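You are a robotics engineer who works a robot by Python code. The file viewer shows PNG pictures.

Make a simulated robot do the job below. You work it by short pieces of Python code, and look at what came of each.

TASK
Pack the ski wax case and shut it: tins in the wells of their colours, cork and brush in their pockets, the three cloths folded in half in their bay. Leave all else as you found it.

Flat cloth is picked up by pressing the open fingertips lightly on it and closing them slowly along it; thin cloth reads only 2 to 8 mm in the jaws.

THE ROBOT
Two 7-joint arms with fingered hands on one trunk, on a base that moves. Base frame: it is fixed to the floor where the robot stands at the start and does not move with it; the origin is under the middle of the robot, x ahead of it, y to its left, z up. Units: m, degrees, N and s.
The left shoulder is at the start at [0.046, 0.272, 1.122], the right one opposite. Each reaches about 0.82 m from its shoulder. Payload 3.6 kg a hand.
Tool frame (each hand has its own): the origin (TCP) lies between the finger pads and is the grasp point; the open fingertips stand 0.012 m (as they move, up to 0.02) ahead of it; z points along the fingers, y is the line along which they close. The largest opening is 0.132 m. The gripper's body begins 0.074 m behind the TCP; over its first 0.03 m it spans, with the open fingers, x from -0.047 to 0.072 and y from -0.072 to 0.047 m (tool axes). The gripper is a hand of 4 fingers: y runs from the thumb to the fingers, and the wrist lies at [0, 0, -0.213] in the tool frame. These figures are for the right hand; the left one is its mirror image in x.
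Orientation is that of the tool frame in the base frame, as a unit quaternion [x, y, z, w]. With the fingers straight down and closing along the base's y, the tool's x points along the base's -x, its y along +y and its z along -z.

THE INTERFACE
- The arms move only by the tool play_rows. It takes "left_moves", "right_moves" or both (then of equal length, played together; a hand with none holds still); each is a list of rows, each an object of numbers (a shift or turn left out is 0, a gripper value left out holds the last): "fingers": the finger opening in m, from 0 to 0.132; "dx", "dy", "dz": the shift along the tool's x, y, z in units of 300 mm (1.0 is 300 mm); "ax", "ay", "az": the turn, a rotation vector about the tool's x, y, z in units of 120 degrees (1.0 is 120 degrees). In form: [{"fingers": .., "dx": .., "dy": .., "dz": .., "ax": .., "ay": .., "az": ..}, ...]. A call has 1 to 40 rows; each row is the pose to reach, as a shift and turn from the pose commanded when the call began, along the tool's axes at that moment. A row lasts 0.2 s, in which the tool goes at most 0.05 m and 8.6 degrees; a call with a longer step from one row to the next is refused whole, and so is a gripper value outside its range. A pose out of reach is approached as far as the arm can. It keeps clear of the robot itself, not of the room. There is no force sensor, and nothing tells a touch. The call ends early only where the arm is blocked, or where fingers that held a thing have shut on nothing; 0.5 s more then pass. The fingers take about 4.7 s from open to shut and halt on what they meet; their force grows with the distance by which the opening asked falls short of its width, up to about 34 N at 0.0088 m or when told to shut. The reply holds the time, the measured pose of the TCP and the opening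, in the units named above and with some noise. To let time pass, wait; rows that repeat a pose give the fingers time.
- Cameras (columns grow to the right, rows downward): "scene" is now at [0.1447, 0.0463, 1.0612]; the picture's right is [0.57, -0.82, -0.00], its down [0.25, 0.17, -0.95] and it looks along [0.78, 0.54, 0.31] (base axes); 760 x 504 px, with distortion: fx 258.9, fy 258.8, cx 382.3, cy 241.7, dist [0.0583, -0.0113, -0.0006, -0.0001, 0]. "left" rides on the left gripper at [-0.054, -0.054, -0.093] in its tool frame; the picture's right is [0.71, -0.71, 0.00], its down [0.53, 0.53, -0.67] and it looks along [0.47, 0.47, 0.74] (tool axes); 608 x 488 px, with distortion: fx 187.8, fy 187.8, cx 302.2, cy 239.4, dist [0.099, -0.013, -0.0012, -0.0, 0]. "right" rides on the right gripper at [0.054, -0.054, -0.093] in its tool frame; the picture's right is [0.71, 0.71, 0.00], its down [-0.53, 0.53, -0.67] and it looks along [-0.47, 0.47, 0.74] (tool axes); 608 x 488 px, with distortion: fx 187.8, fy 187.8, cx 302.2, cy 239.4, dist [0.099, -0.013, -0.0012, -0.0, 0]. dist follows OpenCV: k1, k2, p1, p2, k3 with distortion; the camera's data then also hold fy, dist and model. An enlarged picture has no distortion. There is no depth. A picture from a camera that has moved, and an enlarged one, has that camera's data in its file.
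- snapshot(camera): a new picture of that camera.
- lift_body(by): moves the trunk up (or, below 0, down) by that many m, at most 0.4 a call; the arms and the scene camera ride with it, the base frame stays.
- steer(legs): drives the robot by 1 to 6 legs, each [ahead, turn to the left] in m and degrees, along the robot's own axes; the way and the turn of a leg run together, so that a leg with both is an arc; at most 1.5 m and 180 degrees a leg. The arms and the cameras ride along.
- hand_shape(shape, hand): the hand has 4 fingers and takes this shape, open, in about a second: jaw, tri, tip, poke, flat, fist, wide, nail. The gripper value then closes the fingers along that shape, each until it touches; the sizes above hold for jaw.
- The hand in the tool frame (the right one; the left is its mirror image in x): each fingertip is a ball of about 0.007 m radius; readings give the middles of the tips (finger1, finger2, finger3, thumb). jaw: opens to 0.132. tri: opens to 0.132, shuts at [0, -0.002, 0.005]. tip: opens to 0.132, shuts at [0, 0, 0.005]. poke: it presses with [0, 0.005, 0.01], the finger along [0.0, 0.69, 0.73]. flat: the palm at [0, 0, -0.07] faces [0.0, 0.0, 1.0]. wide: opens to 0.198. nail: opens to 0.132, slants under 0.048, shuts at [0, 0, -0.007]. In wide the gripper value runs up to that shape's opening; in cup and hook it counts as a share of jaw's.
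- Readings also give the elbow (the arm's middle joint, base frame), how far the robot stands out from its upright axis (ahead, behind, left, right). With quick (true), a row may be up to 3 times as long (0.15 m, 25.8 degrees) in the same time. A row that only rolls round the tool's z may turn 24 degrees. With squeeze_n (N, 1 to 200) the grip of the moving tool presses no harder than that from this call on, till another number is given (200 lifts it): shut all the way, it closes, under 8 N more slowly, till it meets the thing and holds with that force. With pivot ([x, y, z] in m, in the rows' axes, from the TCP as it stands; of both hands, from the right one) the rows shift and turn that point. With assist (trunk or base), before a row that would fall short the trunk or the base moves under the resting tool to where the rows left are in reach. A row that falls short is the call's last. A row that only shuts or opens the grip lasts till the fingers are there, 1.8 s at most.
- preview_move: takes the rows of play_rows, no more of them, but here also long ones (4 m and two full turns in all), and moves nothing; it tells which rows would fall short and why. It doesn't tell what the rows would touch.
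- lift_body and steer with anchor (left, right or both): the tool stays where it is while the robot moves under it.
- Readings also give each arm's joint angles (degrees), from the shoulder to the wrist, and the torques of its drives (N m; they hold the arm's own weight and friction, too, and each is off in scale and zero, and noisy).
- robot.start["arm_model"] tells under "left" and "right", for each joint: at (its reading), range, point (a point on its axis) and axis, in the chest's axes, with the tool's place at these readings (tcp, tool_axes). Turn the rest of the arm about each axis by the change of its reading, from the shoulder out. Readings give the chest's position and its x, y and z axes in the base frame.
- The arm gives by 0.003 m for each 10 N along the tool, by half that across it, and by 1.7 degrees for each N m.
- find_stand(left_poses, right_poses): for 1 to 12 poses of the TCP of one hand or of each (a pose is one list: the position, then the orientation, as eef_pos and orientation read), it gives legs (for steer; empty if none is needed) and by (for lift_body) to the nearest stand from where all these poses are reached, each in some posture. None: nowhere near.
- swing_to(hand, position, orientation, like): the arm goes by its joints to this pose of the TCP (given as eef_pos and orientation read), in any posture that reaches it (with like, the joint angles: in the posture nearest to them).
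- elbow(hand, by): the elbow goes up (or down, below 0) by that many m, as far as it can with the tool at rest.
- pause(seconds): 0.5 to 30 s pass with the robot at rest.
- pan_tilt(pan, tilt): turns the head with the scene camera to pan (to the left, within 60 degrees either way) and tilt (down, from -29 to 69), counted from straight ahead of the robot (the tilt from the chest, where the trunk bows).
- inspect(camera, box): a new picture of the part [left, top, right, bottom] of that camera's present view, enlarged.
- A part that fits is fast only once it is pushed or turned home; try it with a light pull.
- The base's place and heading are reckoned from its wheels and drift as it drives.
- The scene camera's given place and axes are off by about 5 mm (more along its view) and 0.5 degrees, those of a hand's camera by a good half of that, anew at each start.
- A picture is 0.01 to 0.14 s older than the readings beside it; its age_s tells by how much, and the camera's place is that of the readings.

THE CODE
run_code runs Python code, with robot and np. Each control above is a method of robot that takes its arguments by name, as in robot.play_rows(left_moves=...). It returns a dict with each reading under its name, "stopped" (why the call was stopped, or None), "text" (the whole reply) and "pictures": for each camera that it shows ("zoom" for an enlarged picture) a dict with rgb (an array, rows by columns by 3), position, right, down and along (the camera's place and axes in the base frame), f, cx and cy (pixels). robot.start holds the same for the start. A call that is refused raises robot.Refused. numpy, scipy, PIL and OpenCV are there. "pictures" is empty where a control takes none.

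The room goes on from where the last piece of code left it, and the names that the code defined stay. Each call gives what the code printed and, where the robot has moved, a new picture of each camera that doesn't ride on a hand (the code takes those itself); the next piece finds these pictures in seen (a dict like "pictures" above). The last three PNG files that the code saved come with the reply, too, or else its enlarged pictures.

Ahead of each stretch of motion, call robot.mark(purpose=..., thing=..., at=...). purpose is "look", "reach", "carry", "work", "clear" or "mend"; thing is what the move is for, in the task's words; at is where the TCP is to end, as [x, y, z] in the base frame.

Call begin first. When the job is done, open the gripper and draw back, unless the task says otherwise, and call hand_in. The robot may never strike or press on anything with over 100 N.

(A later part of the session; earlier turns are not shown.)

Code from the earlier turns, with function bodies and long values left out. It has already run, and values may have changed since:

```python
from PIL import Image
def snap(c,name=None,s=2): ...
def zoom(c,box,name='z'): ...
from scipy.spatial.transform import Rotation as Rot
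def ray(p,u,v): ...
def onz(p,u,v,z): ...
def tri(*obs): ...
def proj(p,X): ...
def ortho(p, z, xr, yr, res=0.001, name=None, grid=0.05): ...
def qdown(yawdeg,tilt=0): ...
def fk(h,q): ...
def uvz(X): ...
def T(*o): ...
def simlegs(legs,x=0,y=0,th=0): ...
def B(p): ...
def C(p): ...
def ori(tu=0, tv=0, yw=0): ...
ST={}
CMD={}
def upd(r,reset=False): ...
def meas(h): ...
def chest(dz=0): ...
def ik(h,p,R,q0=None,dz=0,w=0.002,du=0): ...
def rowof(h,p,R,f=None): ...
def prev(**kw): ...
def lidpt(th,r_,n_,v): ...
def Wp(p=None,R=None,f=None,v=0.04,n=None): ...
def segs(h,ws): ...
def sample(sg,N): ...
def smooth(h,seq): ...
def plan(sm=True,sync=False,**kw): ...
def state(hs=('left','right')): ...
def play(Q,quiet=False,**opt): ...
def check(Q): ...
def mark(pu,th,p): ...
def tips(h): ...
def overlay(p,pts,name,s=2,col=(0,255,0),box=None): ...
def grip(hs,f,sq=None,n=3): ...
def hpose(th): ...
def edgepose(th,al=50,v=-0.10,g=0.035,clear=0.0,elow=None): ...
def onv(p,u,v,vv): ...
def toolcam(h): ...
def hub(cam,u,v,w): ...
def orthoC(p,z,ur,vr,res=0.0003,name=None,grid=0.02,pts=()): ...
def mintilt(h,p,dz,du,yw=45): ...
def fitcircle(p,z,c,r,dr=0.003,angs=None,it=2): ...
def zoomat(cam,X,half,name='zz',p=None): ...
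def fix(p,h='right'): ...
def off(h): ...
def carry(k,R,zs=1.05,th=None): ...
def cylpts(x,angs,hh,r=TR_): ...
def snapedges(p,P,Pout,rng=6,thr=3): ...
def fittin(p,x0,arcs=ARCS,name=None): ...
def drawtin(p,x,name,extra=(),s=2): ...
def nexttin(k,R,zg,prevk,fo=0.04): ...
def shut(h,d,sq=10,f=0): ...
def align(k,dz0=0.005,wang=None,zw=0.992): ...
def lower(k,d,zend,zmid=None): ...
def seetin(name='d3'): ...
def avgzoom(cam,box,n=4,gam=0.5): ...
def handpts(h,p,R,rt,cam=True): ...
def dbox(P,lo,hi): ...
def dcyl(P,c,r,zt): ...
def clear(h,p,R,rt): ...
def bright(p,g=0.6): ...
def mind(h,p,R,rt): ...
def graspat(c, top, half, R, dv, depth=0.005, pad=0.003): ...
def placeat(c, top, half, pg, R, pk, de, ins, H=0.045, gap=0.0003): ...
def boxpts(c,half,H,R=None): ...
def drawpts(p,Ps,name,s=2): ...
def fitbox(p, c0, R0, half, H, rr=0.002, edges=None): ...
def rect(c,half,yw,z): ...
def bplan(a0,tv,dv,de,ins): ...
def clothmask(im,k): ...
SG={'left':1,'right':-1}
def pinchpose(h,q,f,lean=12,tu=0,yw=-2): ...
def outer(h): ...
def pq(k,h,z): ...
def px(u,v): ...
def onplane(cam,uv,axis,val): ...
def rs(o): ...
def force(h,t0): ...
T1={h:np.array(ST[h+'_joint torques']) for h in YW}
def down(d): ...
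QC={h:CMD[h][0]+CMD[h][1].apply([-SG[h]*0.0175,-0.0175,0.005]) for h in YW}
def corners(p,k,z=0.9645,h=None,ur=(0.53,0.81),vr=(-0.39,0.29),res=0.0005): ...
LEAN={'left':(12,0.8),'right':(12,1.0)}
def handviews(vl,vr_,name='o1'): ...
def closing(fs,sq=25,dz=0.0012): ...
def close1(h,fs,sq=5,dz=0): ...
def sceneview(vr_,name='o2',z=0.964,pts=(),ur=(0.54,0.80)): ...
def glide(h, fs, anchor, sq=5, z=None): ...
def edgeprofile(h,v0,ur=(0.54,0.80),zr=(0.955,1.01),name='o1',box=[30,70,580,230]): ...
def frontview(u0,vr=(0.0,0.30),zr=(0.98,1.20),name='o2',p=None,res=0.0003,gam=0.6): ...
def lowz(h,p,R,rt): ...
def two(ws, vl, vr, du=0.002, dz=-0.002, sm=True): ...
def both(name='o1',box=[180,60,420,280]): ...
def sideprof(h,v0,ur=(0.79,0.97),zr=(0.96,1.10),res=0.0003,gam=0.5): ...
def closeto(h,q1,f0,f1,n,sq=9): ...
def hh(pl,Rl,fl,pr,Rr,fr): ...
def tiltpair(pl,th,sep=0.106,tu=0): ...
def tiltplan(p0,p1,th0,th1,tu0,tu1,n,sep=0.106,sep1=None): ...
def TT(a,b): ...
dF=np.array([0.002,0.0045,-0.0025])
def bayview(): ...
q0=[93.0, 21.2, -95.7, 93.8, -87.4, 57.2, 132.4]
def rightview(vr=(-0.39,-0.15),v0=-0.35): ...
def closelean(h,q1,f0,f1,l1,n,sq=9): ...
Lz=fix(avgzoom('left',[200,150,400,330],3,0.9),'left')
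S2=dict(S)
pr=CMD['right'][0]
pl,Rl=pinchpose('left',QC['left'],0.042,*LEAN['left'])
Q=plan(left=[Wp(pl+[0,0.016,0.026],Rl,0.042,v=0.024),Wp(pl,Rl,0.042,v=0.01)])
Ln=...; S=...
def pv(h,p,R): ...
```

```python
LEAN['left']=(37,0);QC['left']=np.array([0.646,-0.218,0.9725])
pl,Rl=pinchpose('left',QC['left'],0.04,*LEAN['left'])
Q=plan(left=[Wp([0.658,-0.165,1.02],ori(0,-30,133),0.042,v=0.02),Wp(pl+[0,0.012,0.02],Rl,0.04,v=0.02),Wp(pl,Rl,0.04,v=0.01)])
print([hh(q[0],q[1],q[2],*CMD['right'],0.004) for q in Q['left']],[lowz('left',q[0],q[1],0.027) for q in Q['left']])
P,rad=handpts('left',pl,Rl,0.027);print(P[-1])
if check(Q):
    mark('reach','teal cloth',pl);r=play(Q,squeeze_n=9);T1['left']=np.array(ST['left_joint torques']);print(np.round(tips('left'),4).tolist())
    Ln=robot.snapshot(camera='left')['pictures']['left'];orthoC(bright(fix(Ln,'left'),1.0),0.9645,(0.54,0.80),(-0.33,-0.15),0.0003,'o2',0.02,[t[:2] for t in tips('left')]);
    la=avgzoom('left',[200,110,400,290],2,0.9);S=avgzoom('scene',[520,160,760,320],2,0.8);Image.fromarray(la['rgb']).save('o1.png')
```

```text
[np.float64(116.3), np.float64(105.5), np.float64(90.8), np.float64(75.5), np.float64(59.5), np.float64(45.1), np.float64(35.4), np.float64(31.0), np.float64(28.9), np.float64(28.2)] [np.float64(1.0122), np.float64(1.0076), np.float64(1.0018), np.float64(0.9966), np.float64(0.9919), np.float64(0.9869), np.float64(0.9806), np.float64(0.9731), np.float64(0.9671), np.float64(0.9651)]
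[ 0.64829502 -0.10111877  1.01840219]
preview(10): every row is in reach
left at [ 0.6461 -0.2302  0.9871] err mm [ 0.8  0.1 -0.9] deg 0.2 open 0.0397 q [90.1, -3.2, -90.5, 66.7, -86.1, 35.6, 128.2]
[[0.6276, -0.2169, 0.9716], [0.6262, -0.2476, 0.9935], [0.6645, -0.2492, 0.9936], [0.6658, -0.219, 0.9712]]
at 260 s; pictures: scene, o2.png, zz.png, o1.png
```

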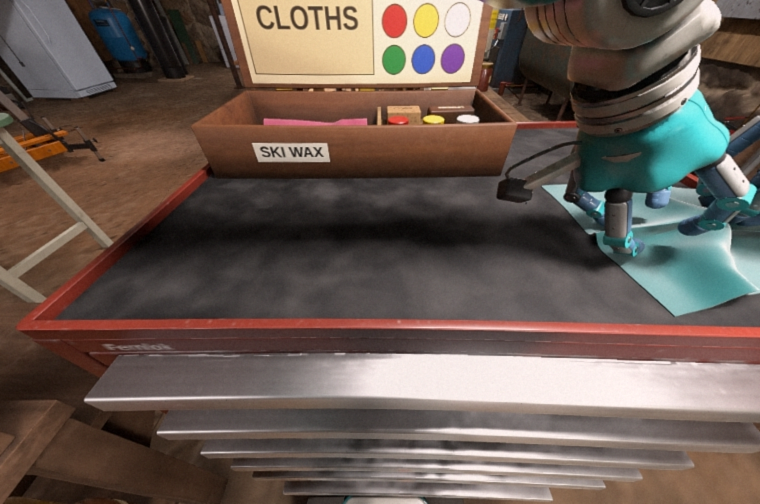

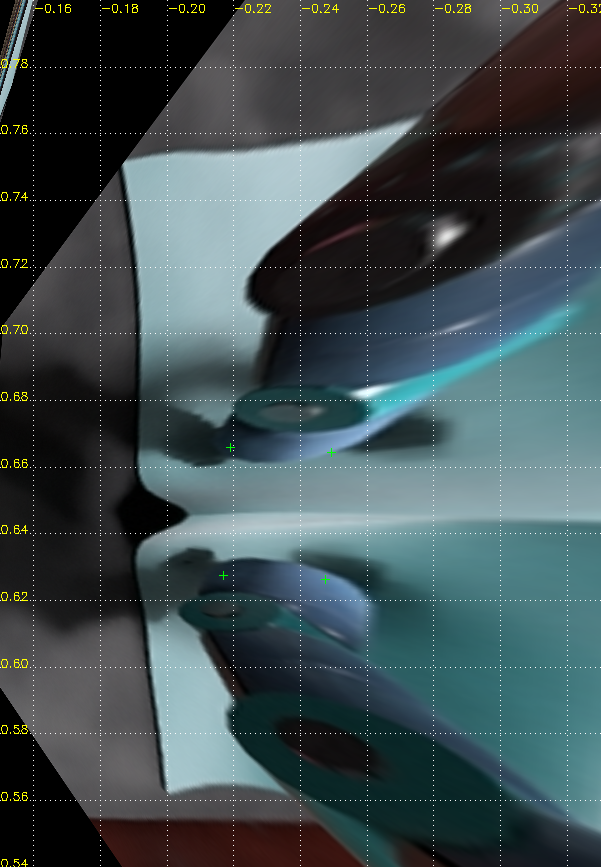

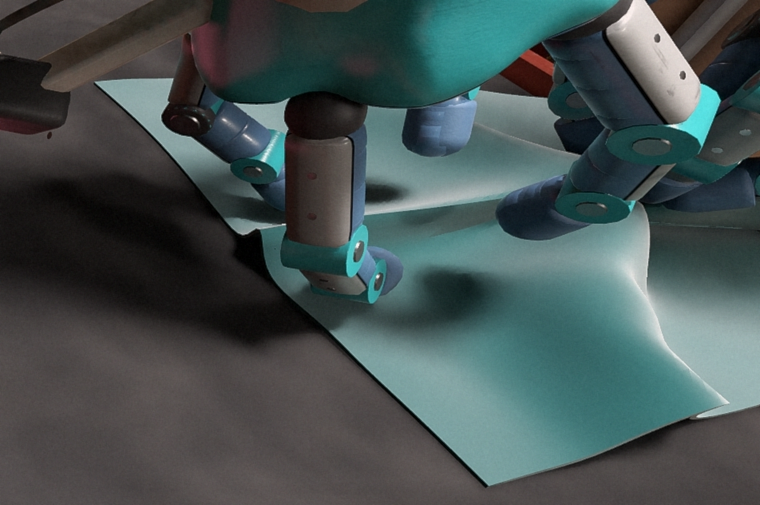

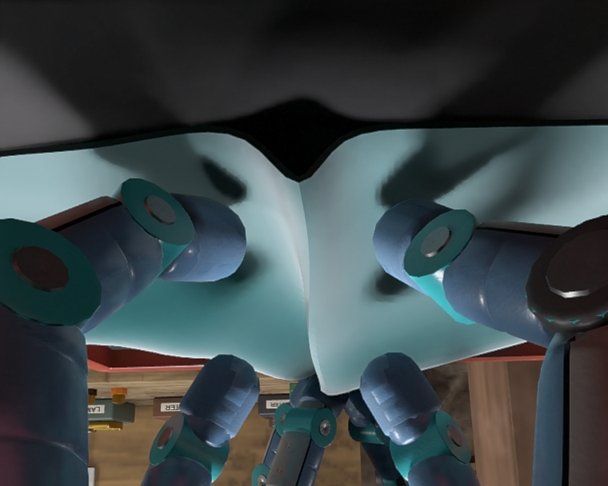

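```python
close1('left',[0.04,0.04],sq=9,dz=0.0048)
la=avgzoom('left',[200,110,400,290],2,0.9);Image.fromarray(la['rgb']).save('o1.png')
r=closeto('left',[0.6465,-0.218,QC['left'][2]],0.04,0.0,9)
la=avgzoom('left',[200,110,400,290],2,0.9);Image.fromarray(la['rgb']).save('o2.png');S=avgzoom('scene',[520,160,760,320],2,0.8);print(ST['left_fingertips'])
```

```text
left at [ 0.6455 -0.2302  0.9826] err mm [ 0.2  0.1 -0.6] deg 0.3 open 0.0395 q [89.6, -3.6, -90.8, 66.3, -86.3, 35.4, 128.0]
[[0.627, -0.2169, 0.9672], [0.6256, -0.2476, 0.9891], [0.6639, -0.2493, 0.989], [0.6652, -0.219, 0.9667]] [-0.1  0.2  1.7] [[-0.0272, -0.0001, 0.0044], [-0.0006, 0.0267, 0.0053], [0.0265, -0.0003, 0.0063], [0.0, -0.027, 0.006]]
left at [ 0.6462 -0.2201  0.975 ] err mm [-0.   0.  -0.5] deg 0.2 open 0.0131 q [88.8, -2.0, -91.9, 68.4, -87.5, 34.2, 128.9]
[[0.641, -0.2173, 0.9689], [0.6415, -0.2253, 0.9759], [0.65, -0.2247, 0.9763], [0.6534, -0.2164, 0.9687]] [ 0.2 -0.8  0.2] 0.0131
[[-0.0078, -0.0002, 0.0032], [0.0002, 0.0067, 0.0024], [0.0059, 0.0003, 0.0018], [0.0, -0.0098, 0.0029]]
at 264 s; pictures: scene, o1.png, o2.png, zz.png
```

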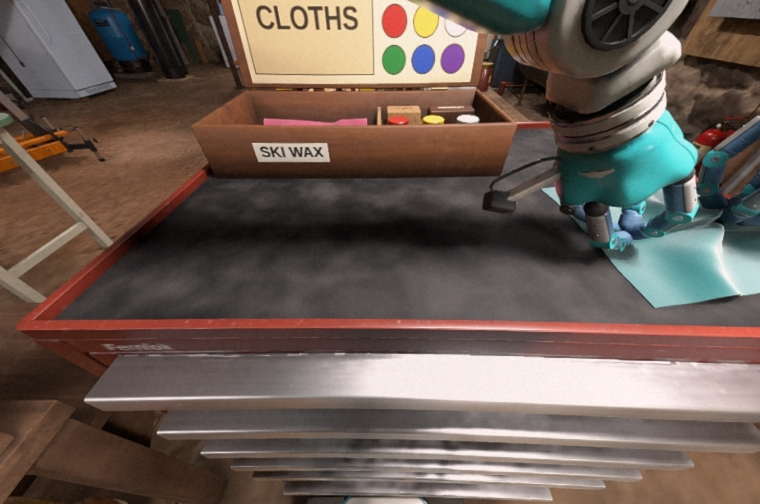

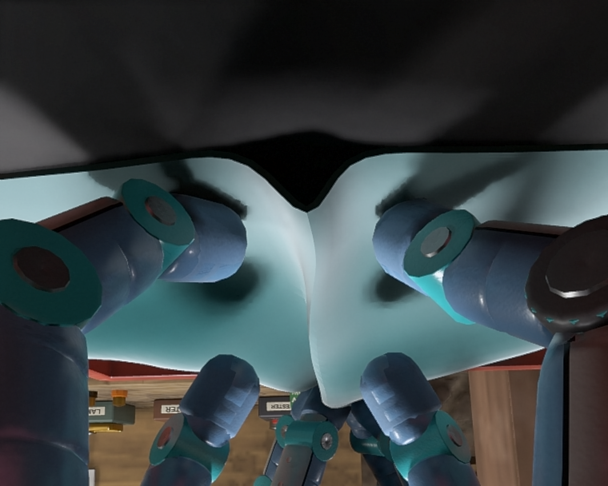

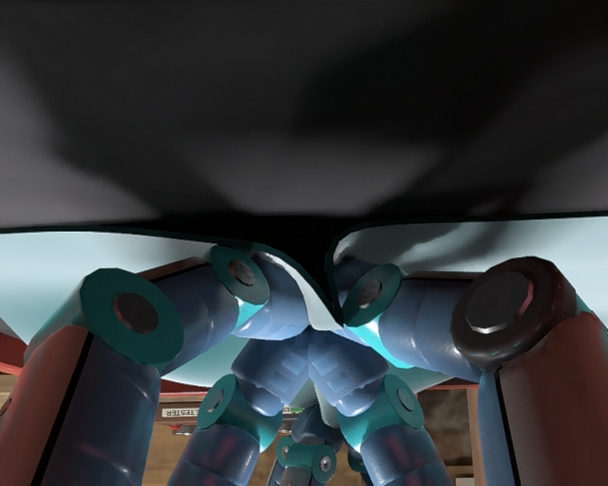

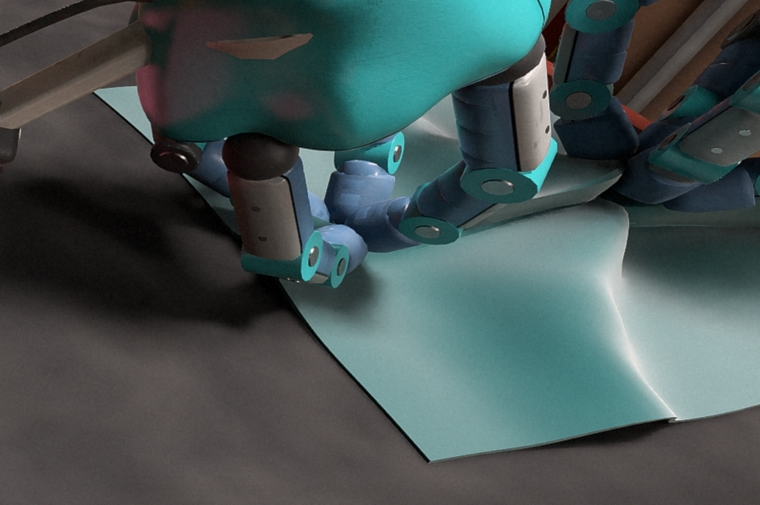

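```python
def pairpose(qr,sep,ll,lr,tu,dzl=0,dul=0):
    # qr: right outer tips' middle; sep: reading difference in v of the outer tips
    qr=np.array(qr,float);return pinchpose('left',qr+[0.002+dul,sep,-0.002+dzl],0.004,ll,tu,0),pinchpose('right',qr,0.004,lr,tu,0)
ws=[([0.657,-0.316,1.012],0.102,36,8,0,-0.010,-0.008,0.01),([0.66,-0.275,1.08],0.106,31,8,0,0,-0.003,0.022),([0.685,-0.10,1.145],0.107,20,8,5,0,0,0.035),([0.731,0.094,1.163],0.107,14,7,10,0,0,0.035)]
L=[];Rr_=[]
for qr,sep,ll,lr,tu,dz,du,s in ws:
    a,b=pairpose(qr,sep,ll,lr,tu,dz,du);L.append(Wp(*a,v=s));Rr_.append(Wp(*b,v=s))
Q=plan(sync=True,left=L,right=Rr_)
def otip(h,p,R): return p+R.apply([-SG[h]*0.0045,-0.0045,0.004])
print([round(np.linalg.norm(otip('left',*a[:2])-otip('right',*b[:2])),4) for a,b in zip(Q['left'],Q['right'])],min(hh(*a[:2],0.004,*b[:2],0.004) for a,b in zip(Q['left'],Q['right'])))
if check(Q):
    mark('carry','teal cloth',[0.73,0.15,1.166]);r=play(Q,squeeze_n=9)
    frontview(0.727,zr=(1.02,1.18));both();
```

```text
[np.float64(0.1038), np.float64(0.1037), np.float64(0.1036), np.float64(0.1037), np.float64(0.104), np.float64(0.1047), np.float64(0.1054), np.float64(0.1061), np.float64(0.1066), np.float64(0.1069), np.float64(0.1071), np.float64(0.1072), np.float64(0.1074), np.float64(0.1075), np.float64(0.1075), np.float64(0.1075), np.float64(0.1075), np.float64(0.1074), np.float64(0.1074), np.float64(0.1074), np.float64(0.1074)] 30.4
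preview(21): every row is in reach
left at [0.7313 0.1953 1.1667] err mm [-0.7 -0.7 -0.6] deg 0.3 open 0.009 q [101.5, 65.9, -86.7, 111.1, -73.8, 65.8, 109.2]
right at [0.7304 0.0994 1.1677] err mm [ 0.3 -0.3 -1. ] deg 0.3 open 0.0054 q [113.7, 20.1, -88.0, 78.2, -72.3, 71.9, 124.1]
at 270 s; pictures: scene, o2.png, zz.png, o1.png
```

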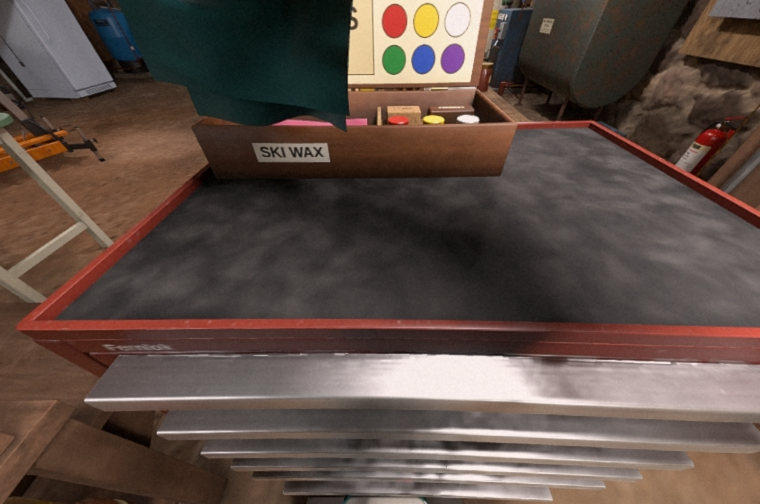

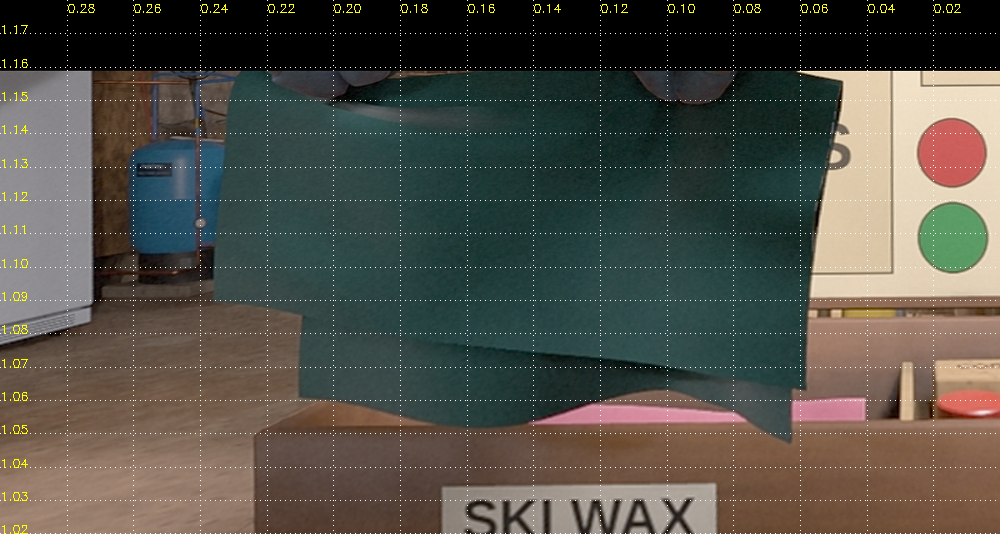

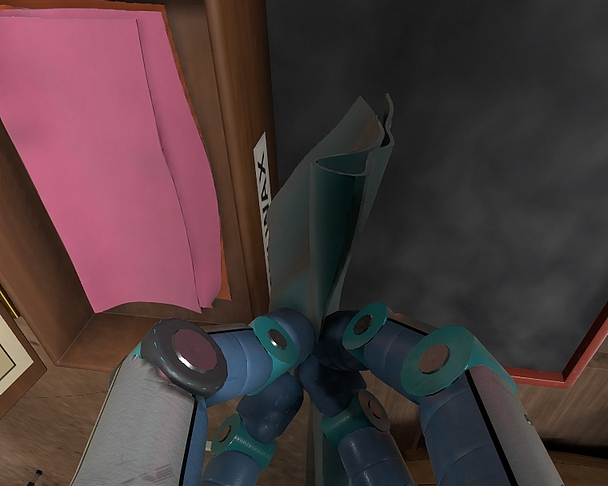

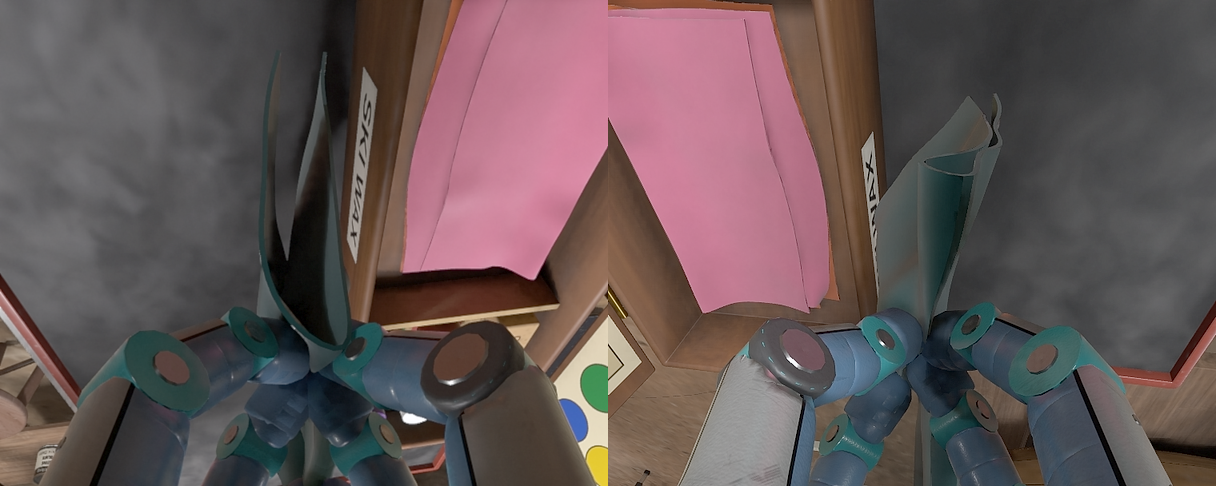

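```python
def pairplan(ws,vr,sep,sm=False):
    L=[];Rr_=[]
    for u,z,tu,ll,lr,dzl,dul,s in ws:
        R_=ori(tu,lr,45);Rl_=ori(tu,-ll,135)
        L.append(Wp([u+0.002+dul,vr+sep,z-0.002+dzl],Rl_,v=s));Rr_.append(Wp([u,vr,z],R_,v=s))
    Q=plan(sm=sm,sync=True,left=L,right=Rr_)
    print([(h,i,clear(h,q[0],q[1],0.009)) for h in Q for i,q in enumerate(Q[h]) if clear(h,q[0],q[1],0.009)])
    return Q
ws=[(0.826,1.167,13,15,7,-0.005,0,0.025),(0.812,1.103,14,15,8,-0.006,0,0.018),(0.813,1.092,14,15,8,-0.006,0,0.008),(0.835,1.081,16,15,8,-0.006,0,0.009),(0.829,1.072,16,15,8,-0.007,0,0.007),(0.817,1.066,16,15,8,-0.008,0,0.007)]
Q=pairplan(ws,0.099,0.097)
if check(Q):
    mark('carry','teal cloth',[0.817,0.148,1.062]);r=play(Q,squeeze_n=9)
    a=sideprof('left',0.235,(0.78,0.90),(0.96,1.08),res=0.0002);b=sideprof('right',0.058,(0.78,0.90),(0.96,1.08),res=0.0002)
    Image.fromarray(np.hstack([a,b])).save('o2.png');both(box=[170,30,430,270]);
```

```text
[('left', 15, {'front': np.float64(10.6)})]
preview(16): every row is in reach
left at [0.8187 0.1954 1.0557] err mm [-0.3 -0.6 -0.3] deg 0.4 open 0.009 q [89.5, 55.5, -91.9, 95.9, -87.0, 52.0, 103.9]
right at [0.8172 0.0986 1.0652] err mm [ 0.2 -0.4 -0.8] deg 0.3 open 0.0053 q [102.8, 12.0, -95.2, 62.5, -82.1, 60.8, 116.4]
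at 273 s; pictures: scene, o2.png, zz.png, o1.png
```

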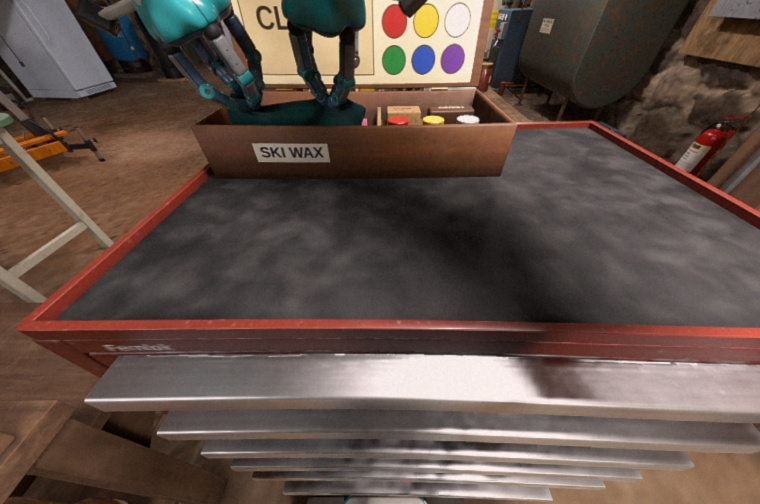

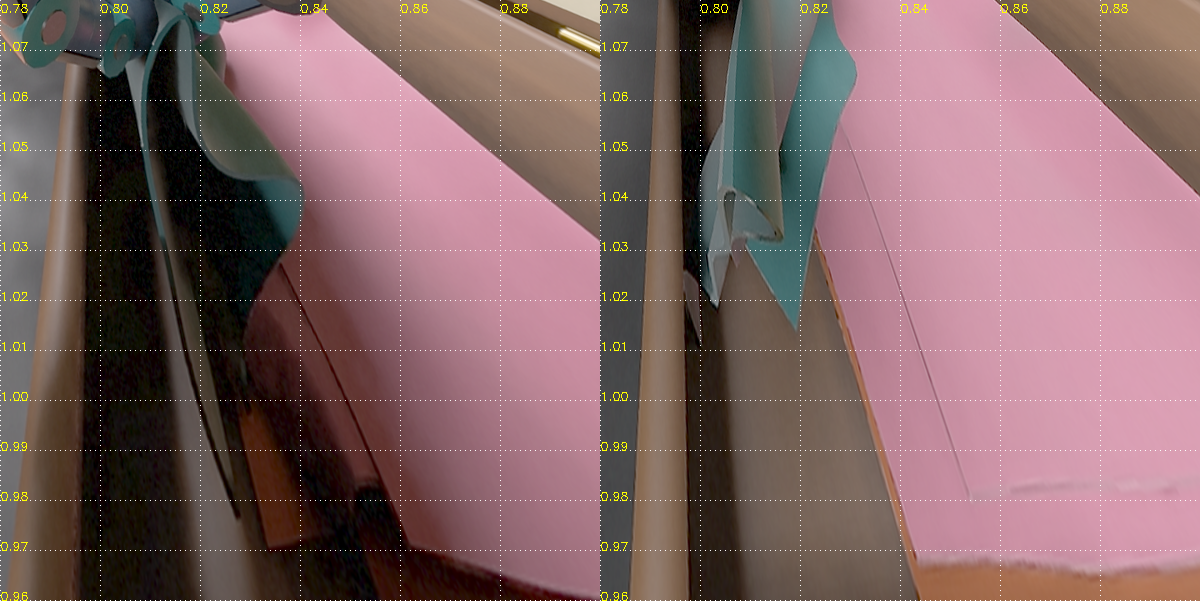

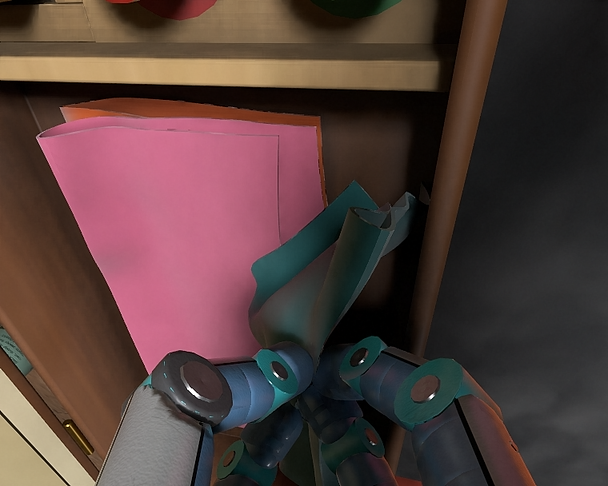

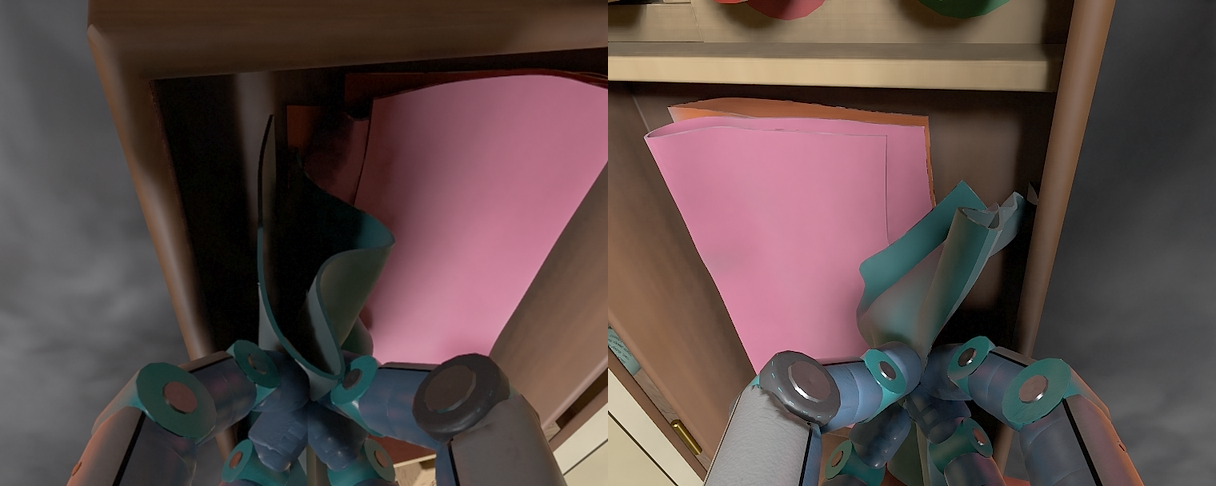

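```python
def tp2(pl,th,sep,tu,ll,lr,dz=0.0):
    Rx=Rot.from_rotvec(np.radians([th,0,0]));pl=np.array(pl,float)
    return (pl,Rx*ori(tu,-ll,135)),(pl-dF+Rx.apply([0,-sep,dz]),Rx*ori(tu,lr,45))
pl,Rl=CMD['left'];pr,Rr=CMD['right']
a1,b1=tp2([0.824,0.196,1.10],0,0.0925,15,15,8,0.004);a2,b2=tp2([0.815,0.196,1.162],0,0.0925,13,15,8,0.0);a3,b3=tp2([0.75,0.198,1.175],8,0.0925,8,15,8)
a4,b4=tp2([0.71,0.2,1.175],26,0.0925,3,15,8);a5,b5=tp2([0.69,0.202,1.175],46,0.0925,0,15,8)
Q=plan(sync=True,left=[Wp(*a,v=s) for a,s in zip([a1,a2,a3,a4,a5],[0.016,0.025,0.025,0.02,0.02])],right=[Wp(*b,v=s) for b,s in zip([b1,b2,b3,b4,b5],[0.016,0.025,0.025,0.02,0.02])])
print([round(np.linalg.norm(otip('left',*a[:2])-dF-otip('right',*b[:2])),4) for a,b in zip(Q['left'],Q['right'])])
print([(h,i,clear(h,q[0],q[1],0.009)) for h in Q for i,q in enumerate(Q[h]) if clear(h,q[0],q[1],0.009)])
if check(Q):
    mark('mend','teal cloth',b5[0]);r=play(Q,squeeze_n=9)
    frontview(0.687,(0.02,0.32),zr=(0.97,1.18));both(box=[150,40,450,330]);
```

```text
[np.float64(0.1037), np.float64(0.1036), np.float64(0.1035), np.float64(0.1035), np.float64(0.1034), np.float64(0.1034), np.float64(0.1032), np.float64(0.1031), np.float64(0.103), np.float64(0.1025), np.float64(0.1022), np.float64(0.1023), np.float64(0.102), np.float64(0.1021), np.float64(0.1029), np.float64(0.1034)]
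[]
preview(16): every row is in reach
left at [0.6888 0.2021 1.1751] err mm [-1.2  0.1  0.1] deg 0.1 open 0.009 q [115.3, 40.1, -98.5, 100.5, -70.6, 100.9, 120.2]
right at [0.6885 0.1329 1.1106] err mm [ 0.5 -0.3 -0.4] deg 0.3 open 0.0051 q [85.4, 33.8, -81.3, 100.6, -80.0, 27.6, 120.9]
at 278 s; pictures: scene, o2.png, zz.png, o1.png
```

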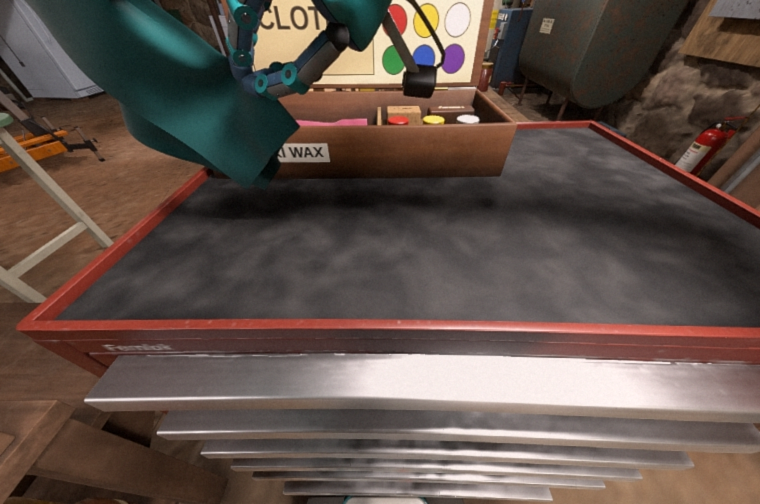

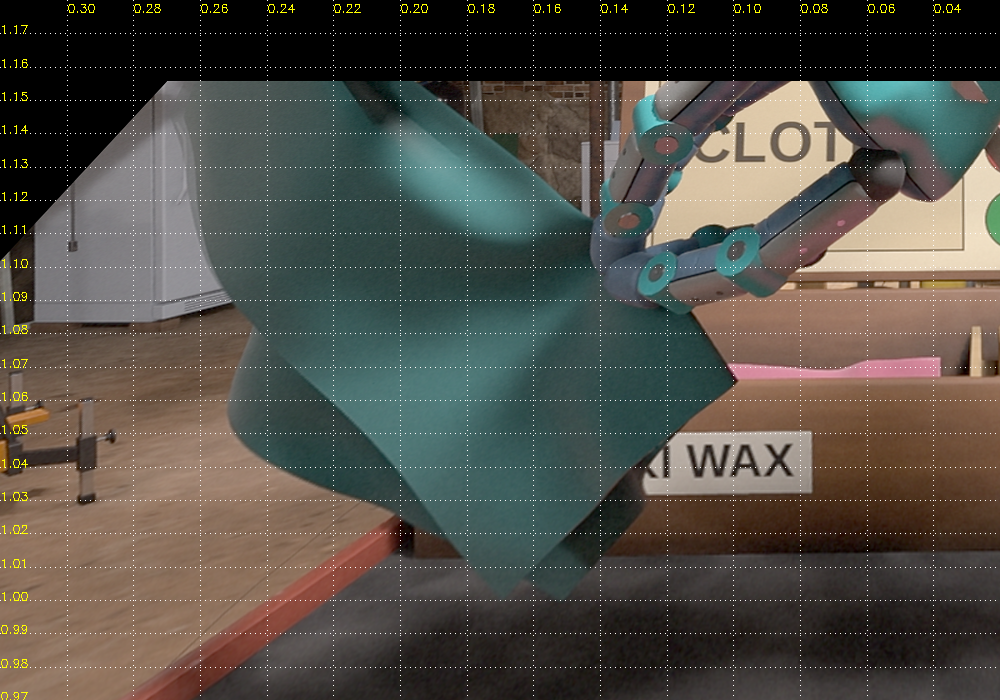

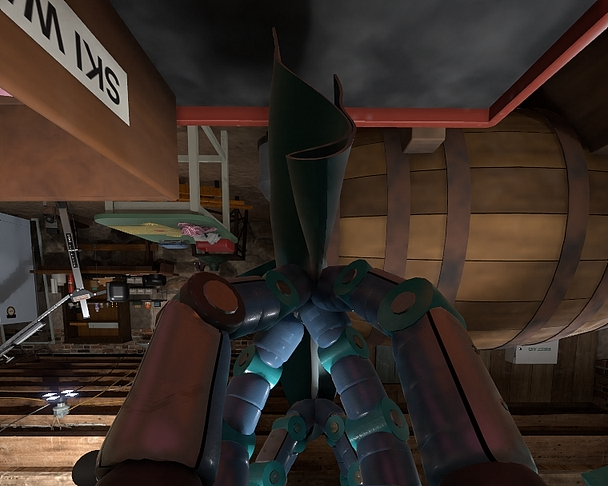

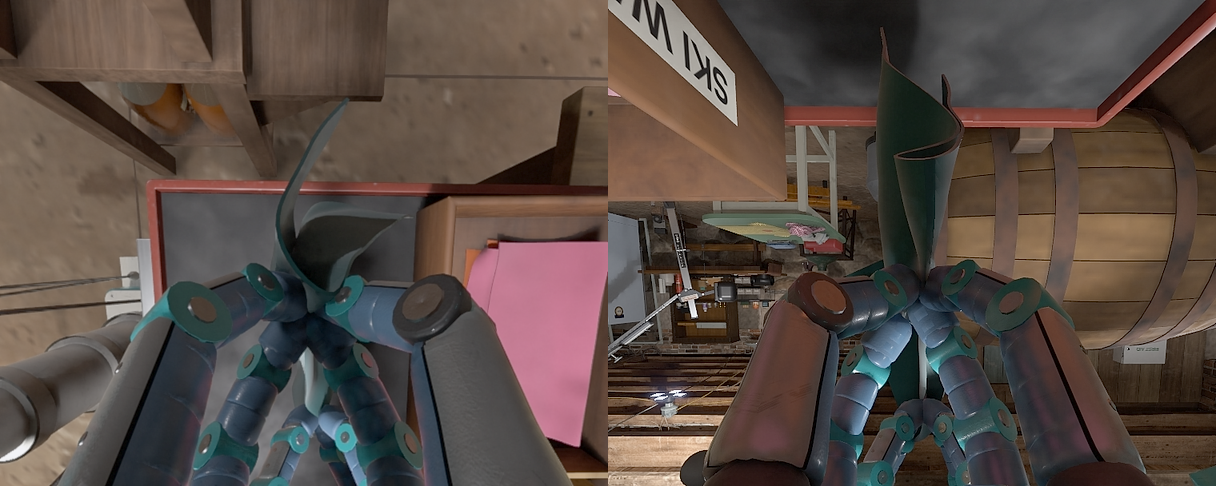

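```python
mark('mend','teal cloth',CMD['right'][0])
r=play({'right':[(*CMD['right'],f) for f in np.linspace(0.014,0.06,9)]})
frontview(0.687,(0.02,0.32),zr=(0.97,1.18));both(box=[150,40,450,330]);print(ST['left_opening'])
```

```text
right at [0.6878 0.1326 1.1097] err mm [-0.2 -0.6 -1.3] deg 0.3 open 0.0594 q [85.5, 33.9, -81.5, 100.8, -80.3, 27.5, 121.3]
0.009
at 283 s; pictures: scene, o2.png, zz.png, o1.png
```

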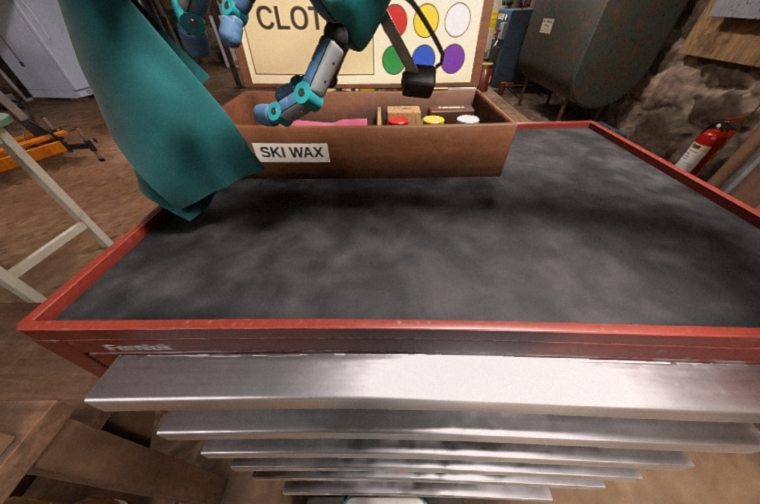

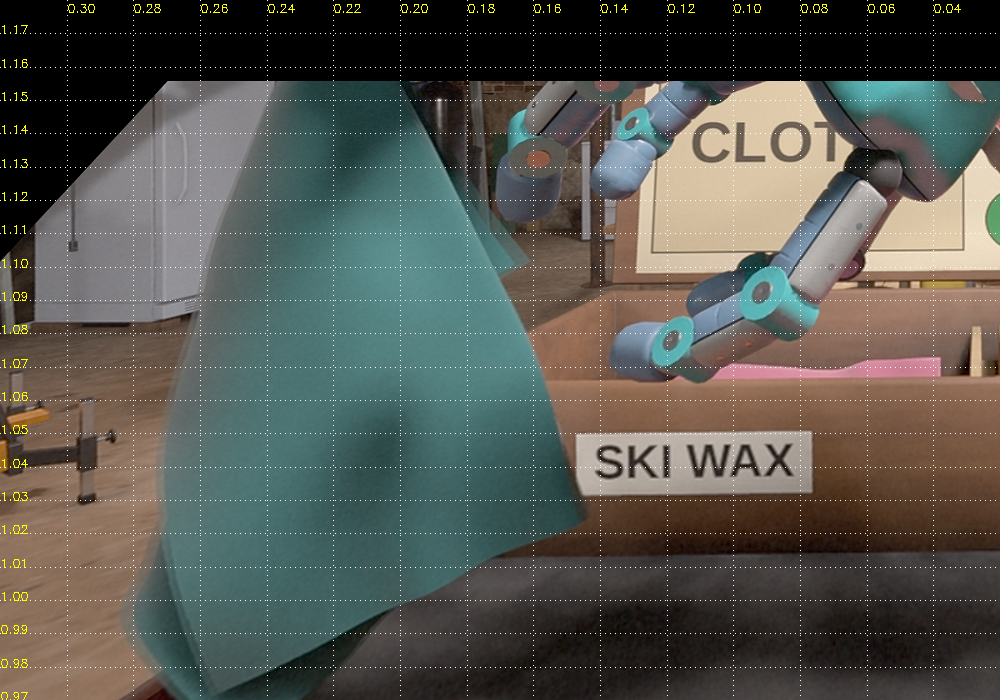

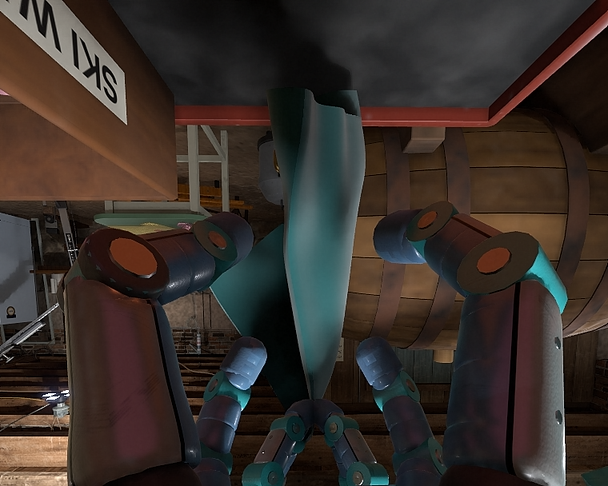

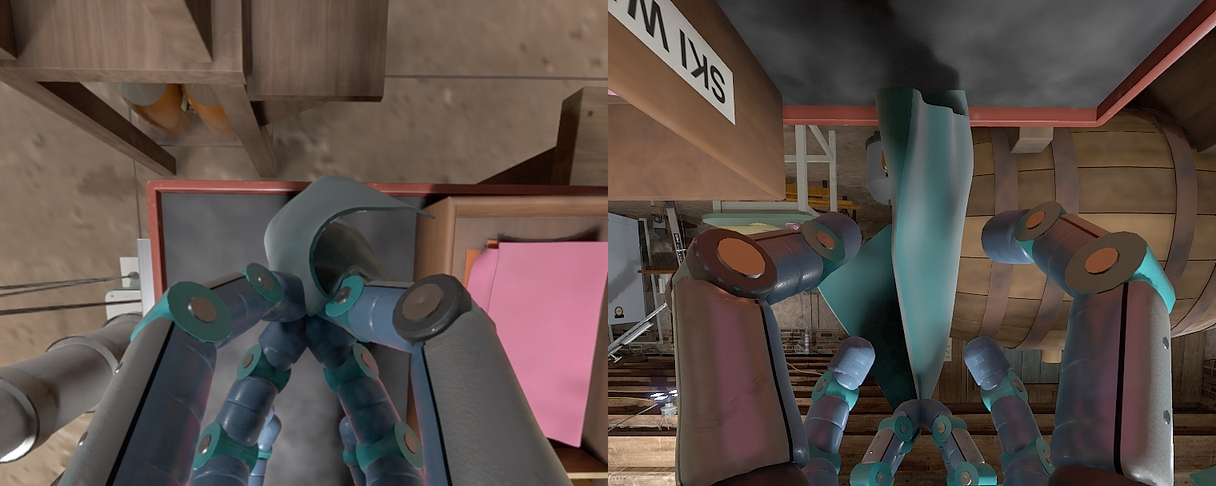

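```python
S=avgzoom('scene',[50,0,300,230],3,0.55);Rz=fix(avgzoom('right',[230,70,370,290],3,0.5))
Image.fromarray(S['rgb']).resize((S['rgb'].shape[1]*2,S['rgb'].shape[0]*2)).save('o1.png');Image.fromarray(Rz['rgb']).resize((Rz['rgb'].shape[1]*2,Rz['rgb'].shape[0]*2)).save('o2.png')
print(np.round(tips('right'),4).tolist(),np.round(tips('left'),4).tolist(),C(Rz['position']))
```

```text
[[0.6619, 0.1219, 1.0858], [0.6622, 0.1515, 1.127], [0.7127, 0.1514, 1.1273], [0.7135, 0.1208, 1.0861]] [[0.6829, 0.2099, 1.1743], [0.6846, 0.2001, 1.1698], [0.6926, 0.2002, 1.17], [0.6961, 0.2105, 1.1749]] [0.69064835 0.01371491 1.10390005]
at 283 s; pictures: zz.png, o1.png, o2.png
```

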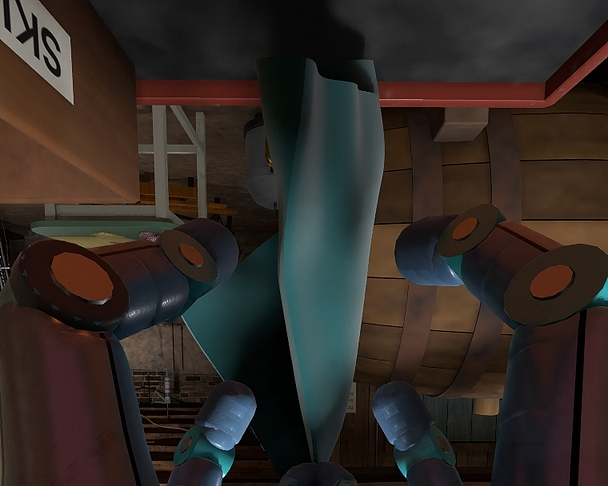

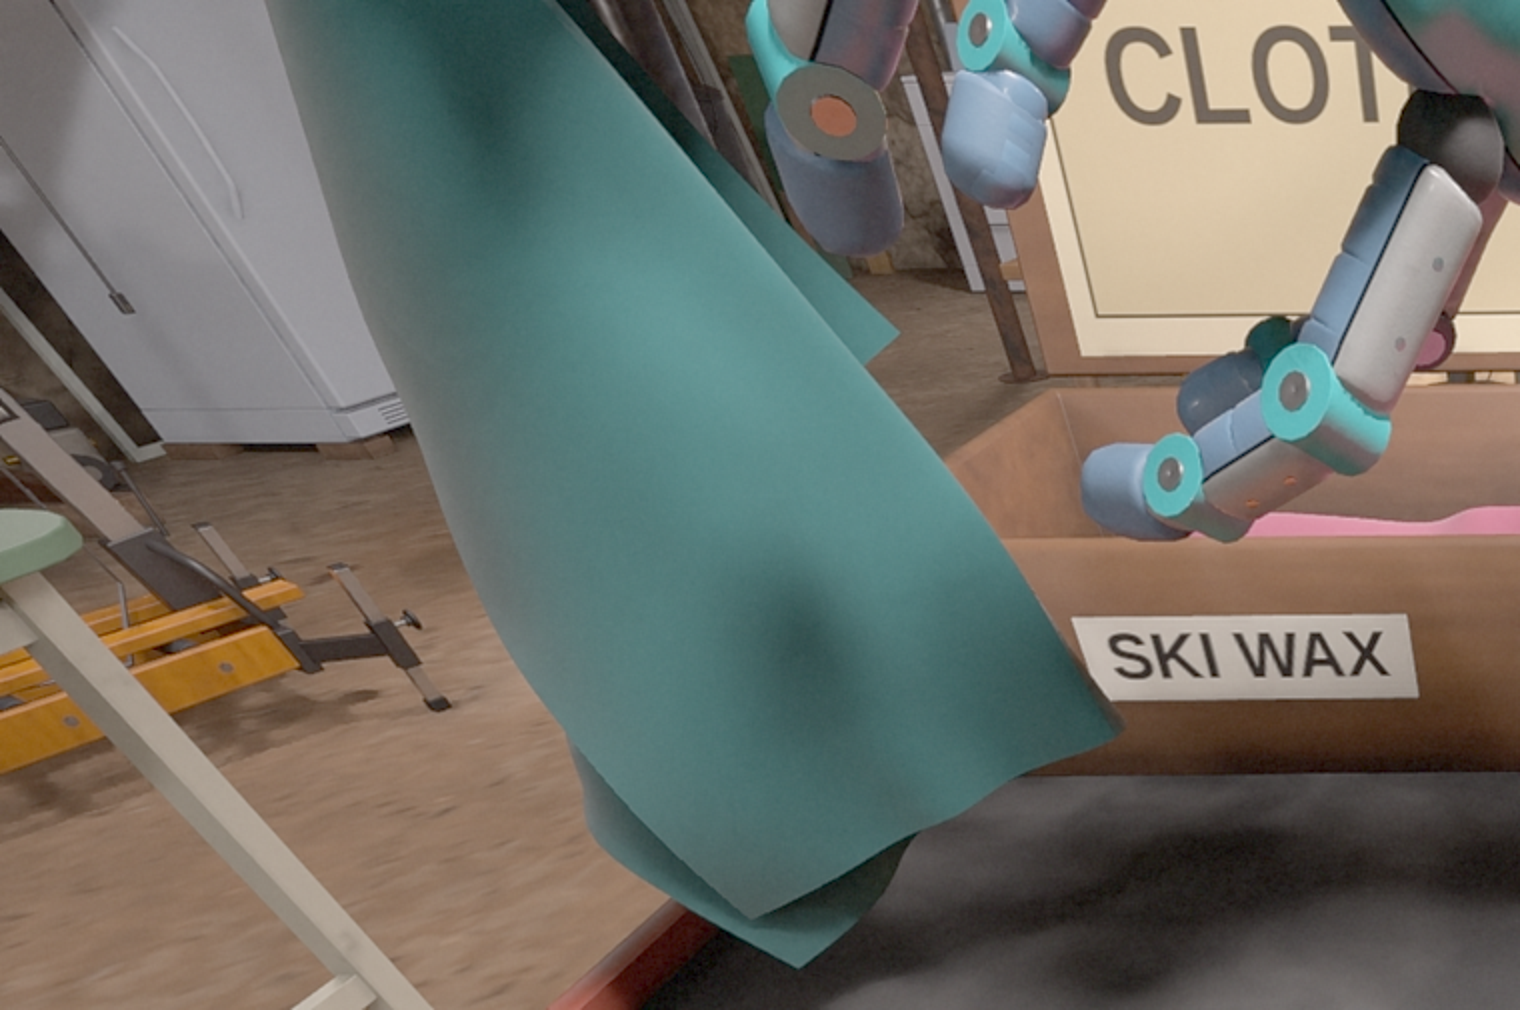

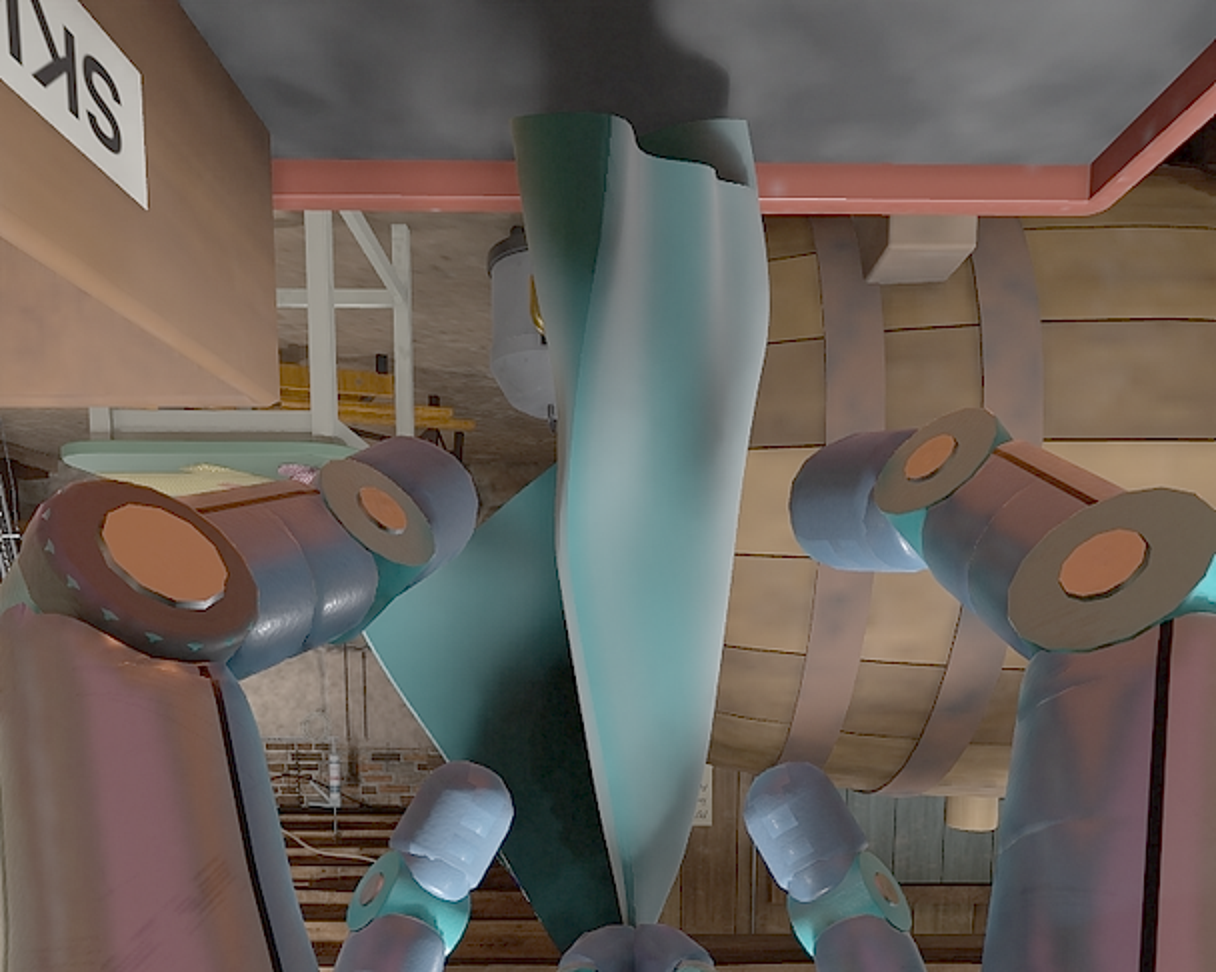

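```python
S2=dict(S);S2['position']=B(C(S['position'])+[0.004,0.0045,0])
ap=TT((1125,727),(612,114));nc=TT((755,920),(750,187));fc=TT((798,967),(747,120));print(ap,nc,fc)
pts=np.array([(612,114),(600,250),(572,400),(560,540),(590,720),(622,900)],float)
for a in [(1040,600),(947,465),(860,360),(690,160),(550,0)]:
    best=min(((TT(a,pts[i]*(1-s)+pts[i+1]*s)) for i in range(5) for s in np.linspace(0,1,21)),key=lambda t:t[1].sum());print(np.round(best[0],4),best[1])
```

```text
(array([0.69084133, 0.14795067, 1.026     ]), array([0.0009, 0.0009])) (array([0.65895839, 0.2281802 , 0.9958    ]), array([0.0009, 0.0009])) (array([0.66015131, 0.22616353, 0.982     ]), array([0.0011, 0.0011]))
[0.6952 0.159  1.052 ] [0.0002 0.0002]
[0.6995 0.1705 1.0772] [0. 0.]
[0.6988 0.1792 1.0954] [0.0004 0.0004]
[0.6937 0.1914 1.1268] [0.0004 0.0004]
[0.6909 0.2006 1.1463] [0.0002 0.0002]
at 283 s; pictures: none, as the robot has not moved
```

```python
Rg=Rot.from_rotvec(np.radians([63,0,0]))*ori(0,6,45);pg=np.array([0.695,0.1755,1.058])-Rg.apply([0,0,0.004])
print(pg,ik('right',pg,Rg),hh(*CMD['left'],0.004,pg,Rg,0.056),clear('right',pg,Rg,0.035),lowz('right',pg,Rg,0.035))
Q=plan(right=[Wp(pg-Rg.apply([0,0,0.024]),Rg,0.054,v=0.014),Wp(pg,Rg,0.052,v=0.008)])
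if check(Q):
    mark('mend','teal cloth',pg);r=play(Q)
    frontview(0.695,(0.02,0.32),zr=(0.97,1.18));Rz=avgzoom('right',[210,70,390,310],2,0.5)
```

```text
[0.695      0.17176568 1.05943347] (array([ 66.,  24., -73.,  91., -76.,  21.,  98.]), np.float64(0.0), np.float64(0.0)) 54.8 {} 0.9948
preview(9): every row is in reach
right at [0.6946 0.1719 1.0586] err mm [-0.4  0.1 -0.8] deg 0.1 open 0.0515 q [67.1, 24.7, -74.7, 91.0, -75.3, 19.3, 97.8]
at 285 s; pictures: scene, o2.png, zz.png
```

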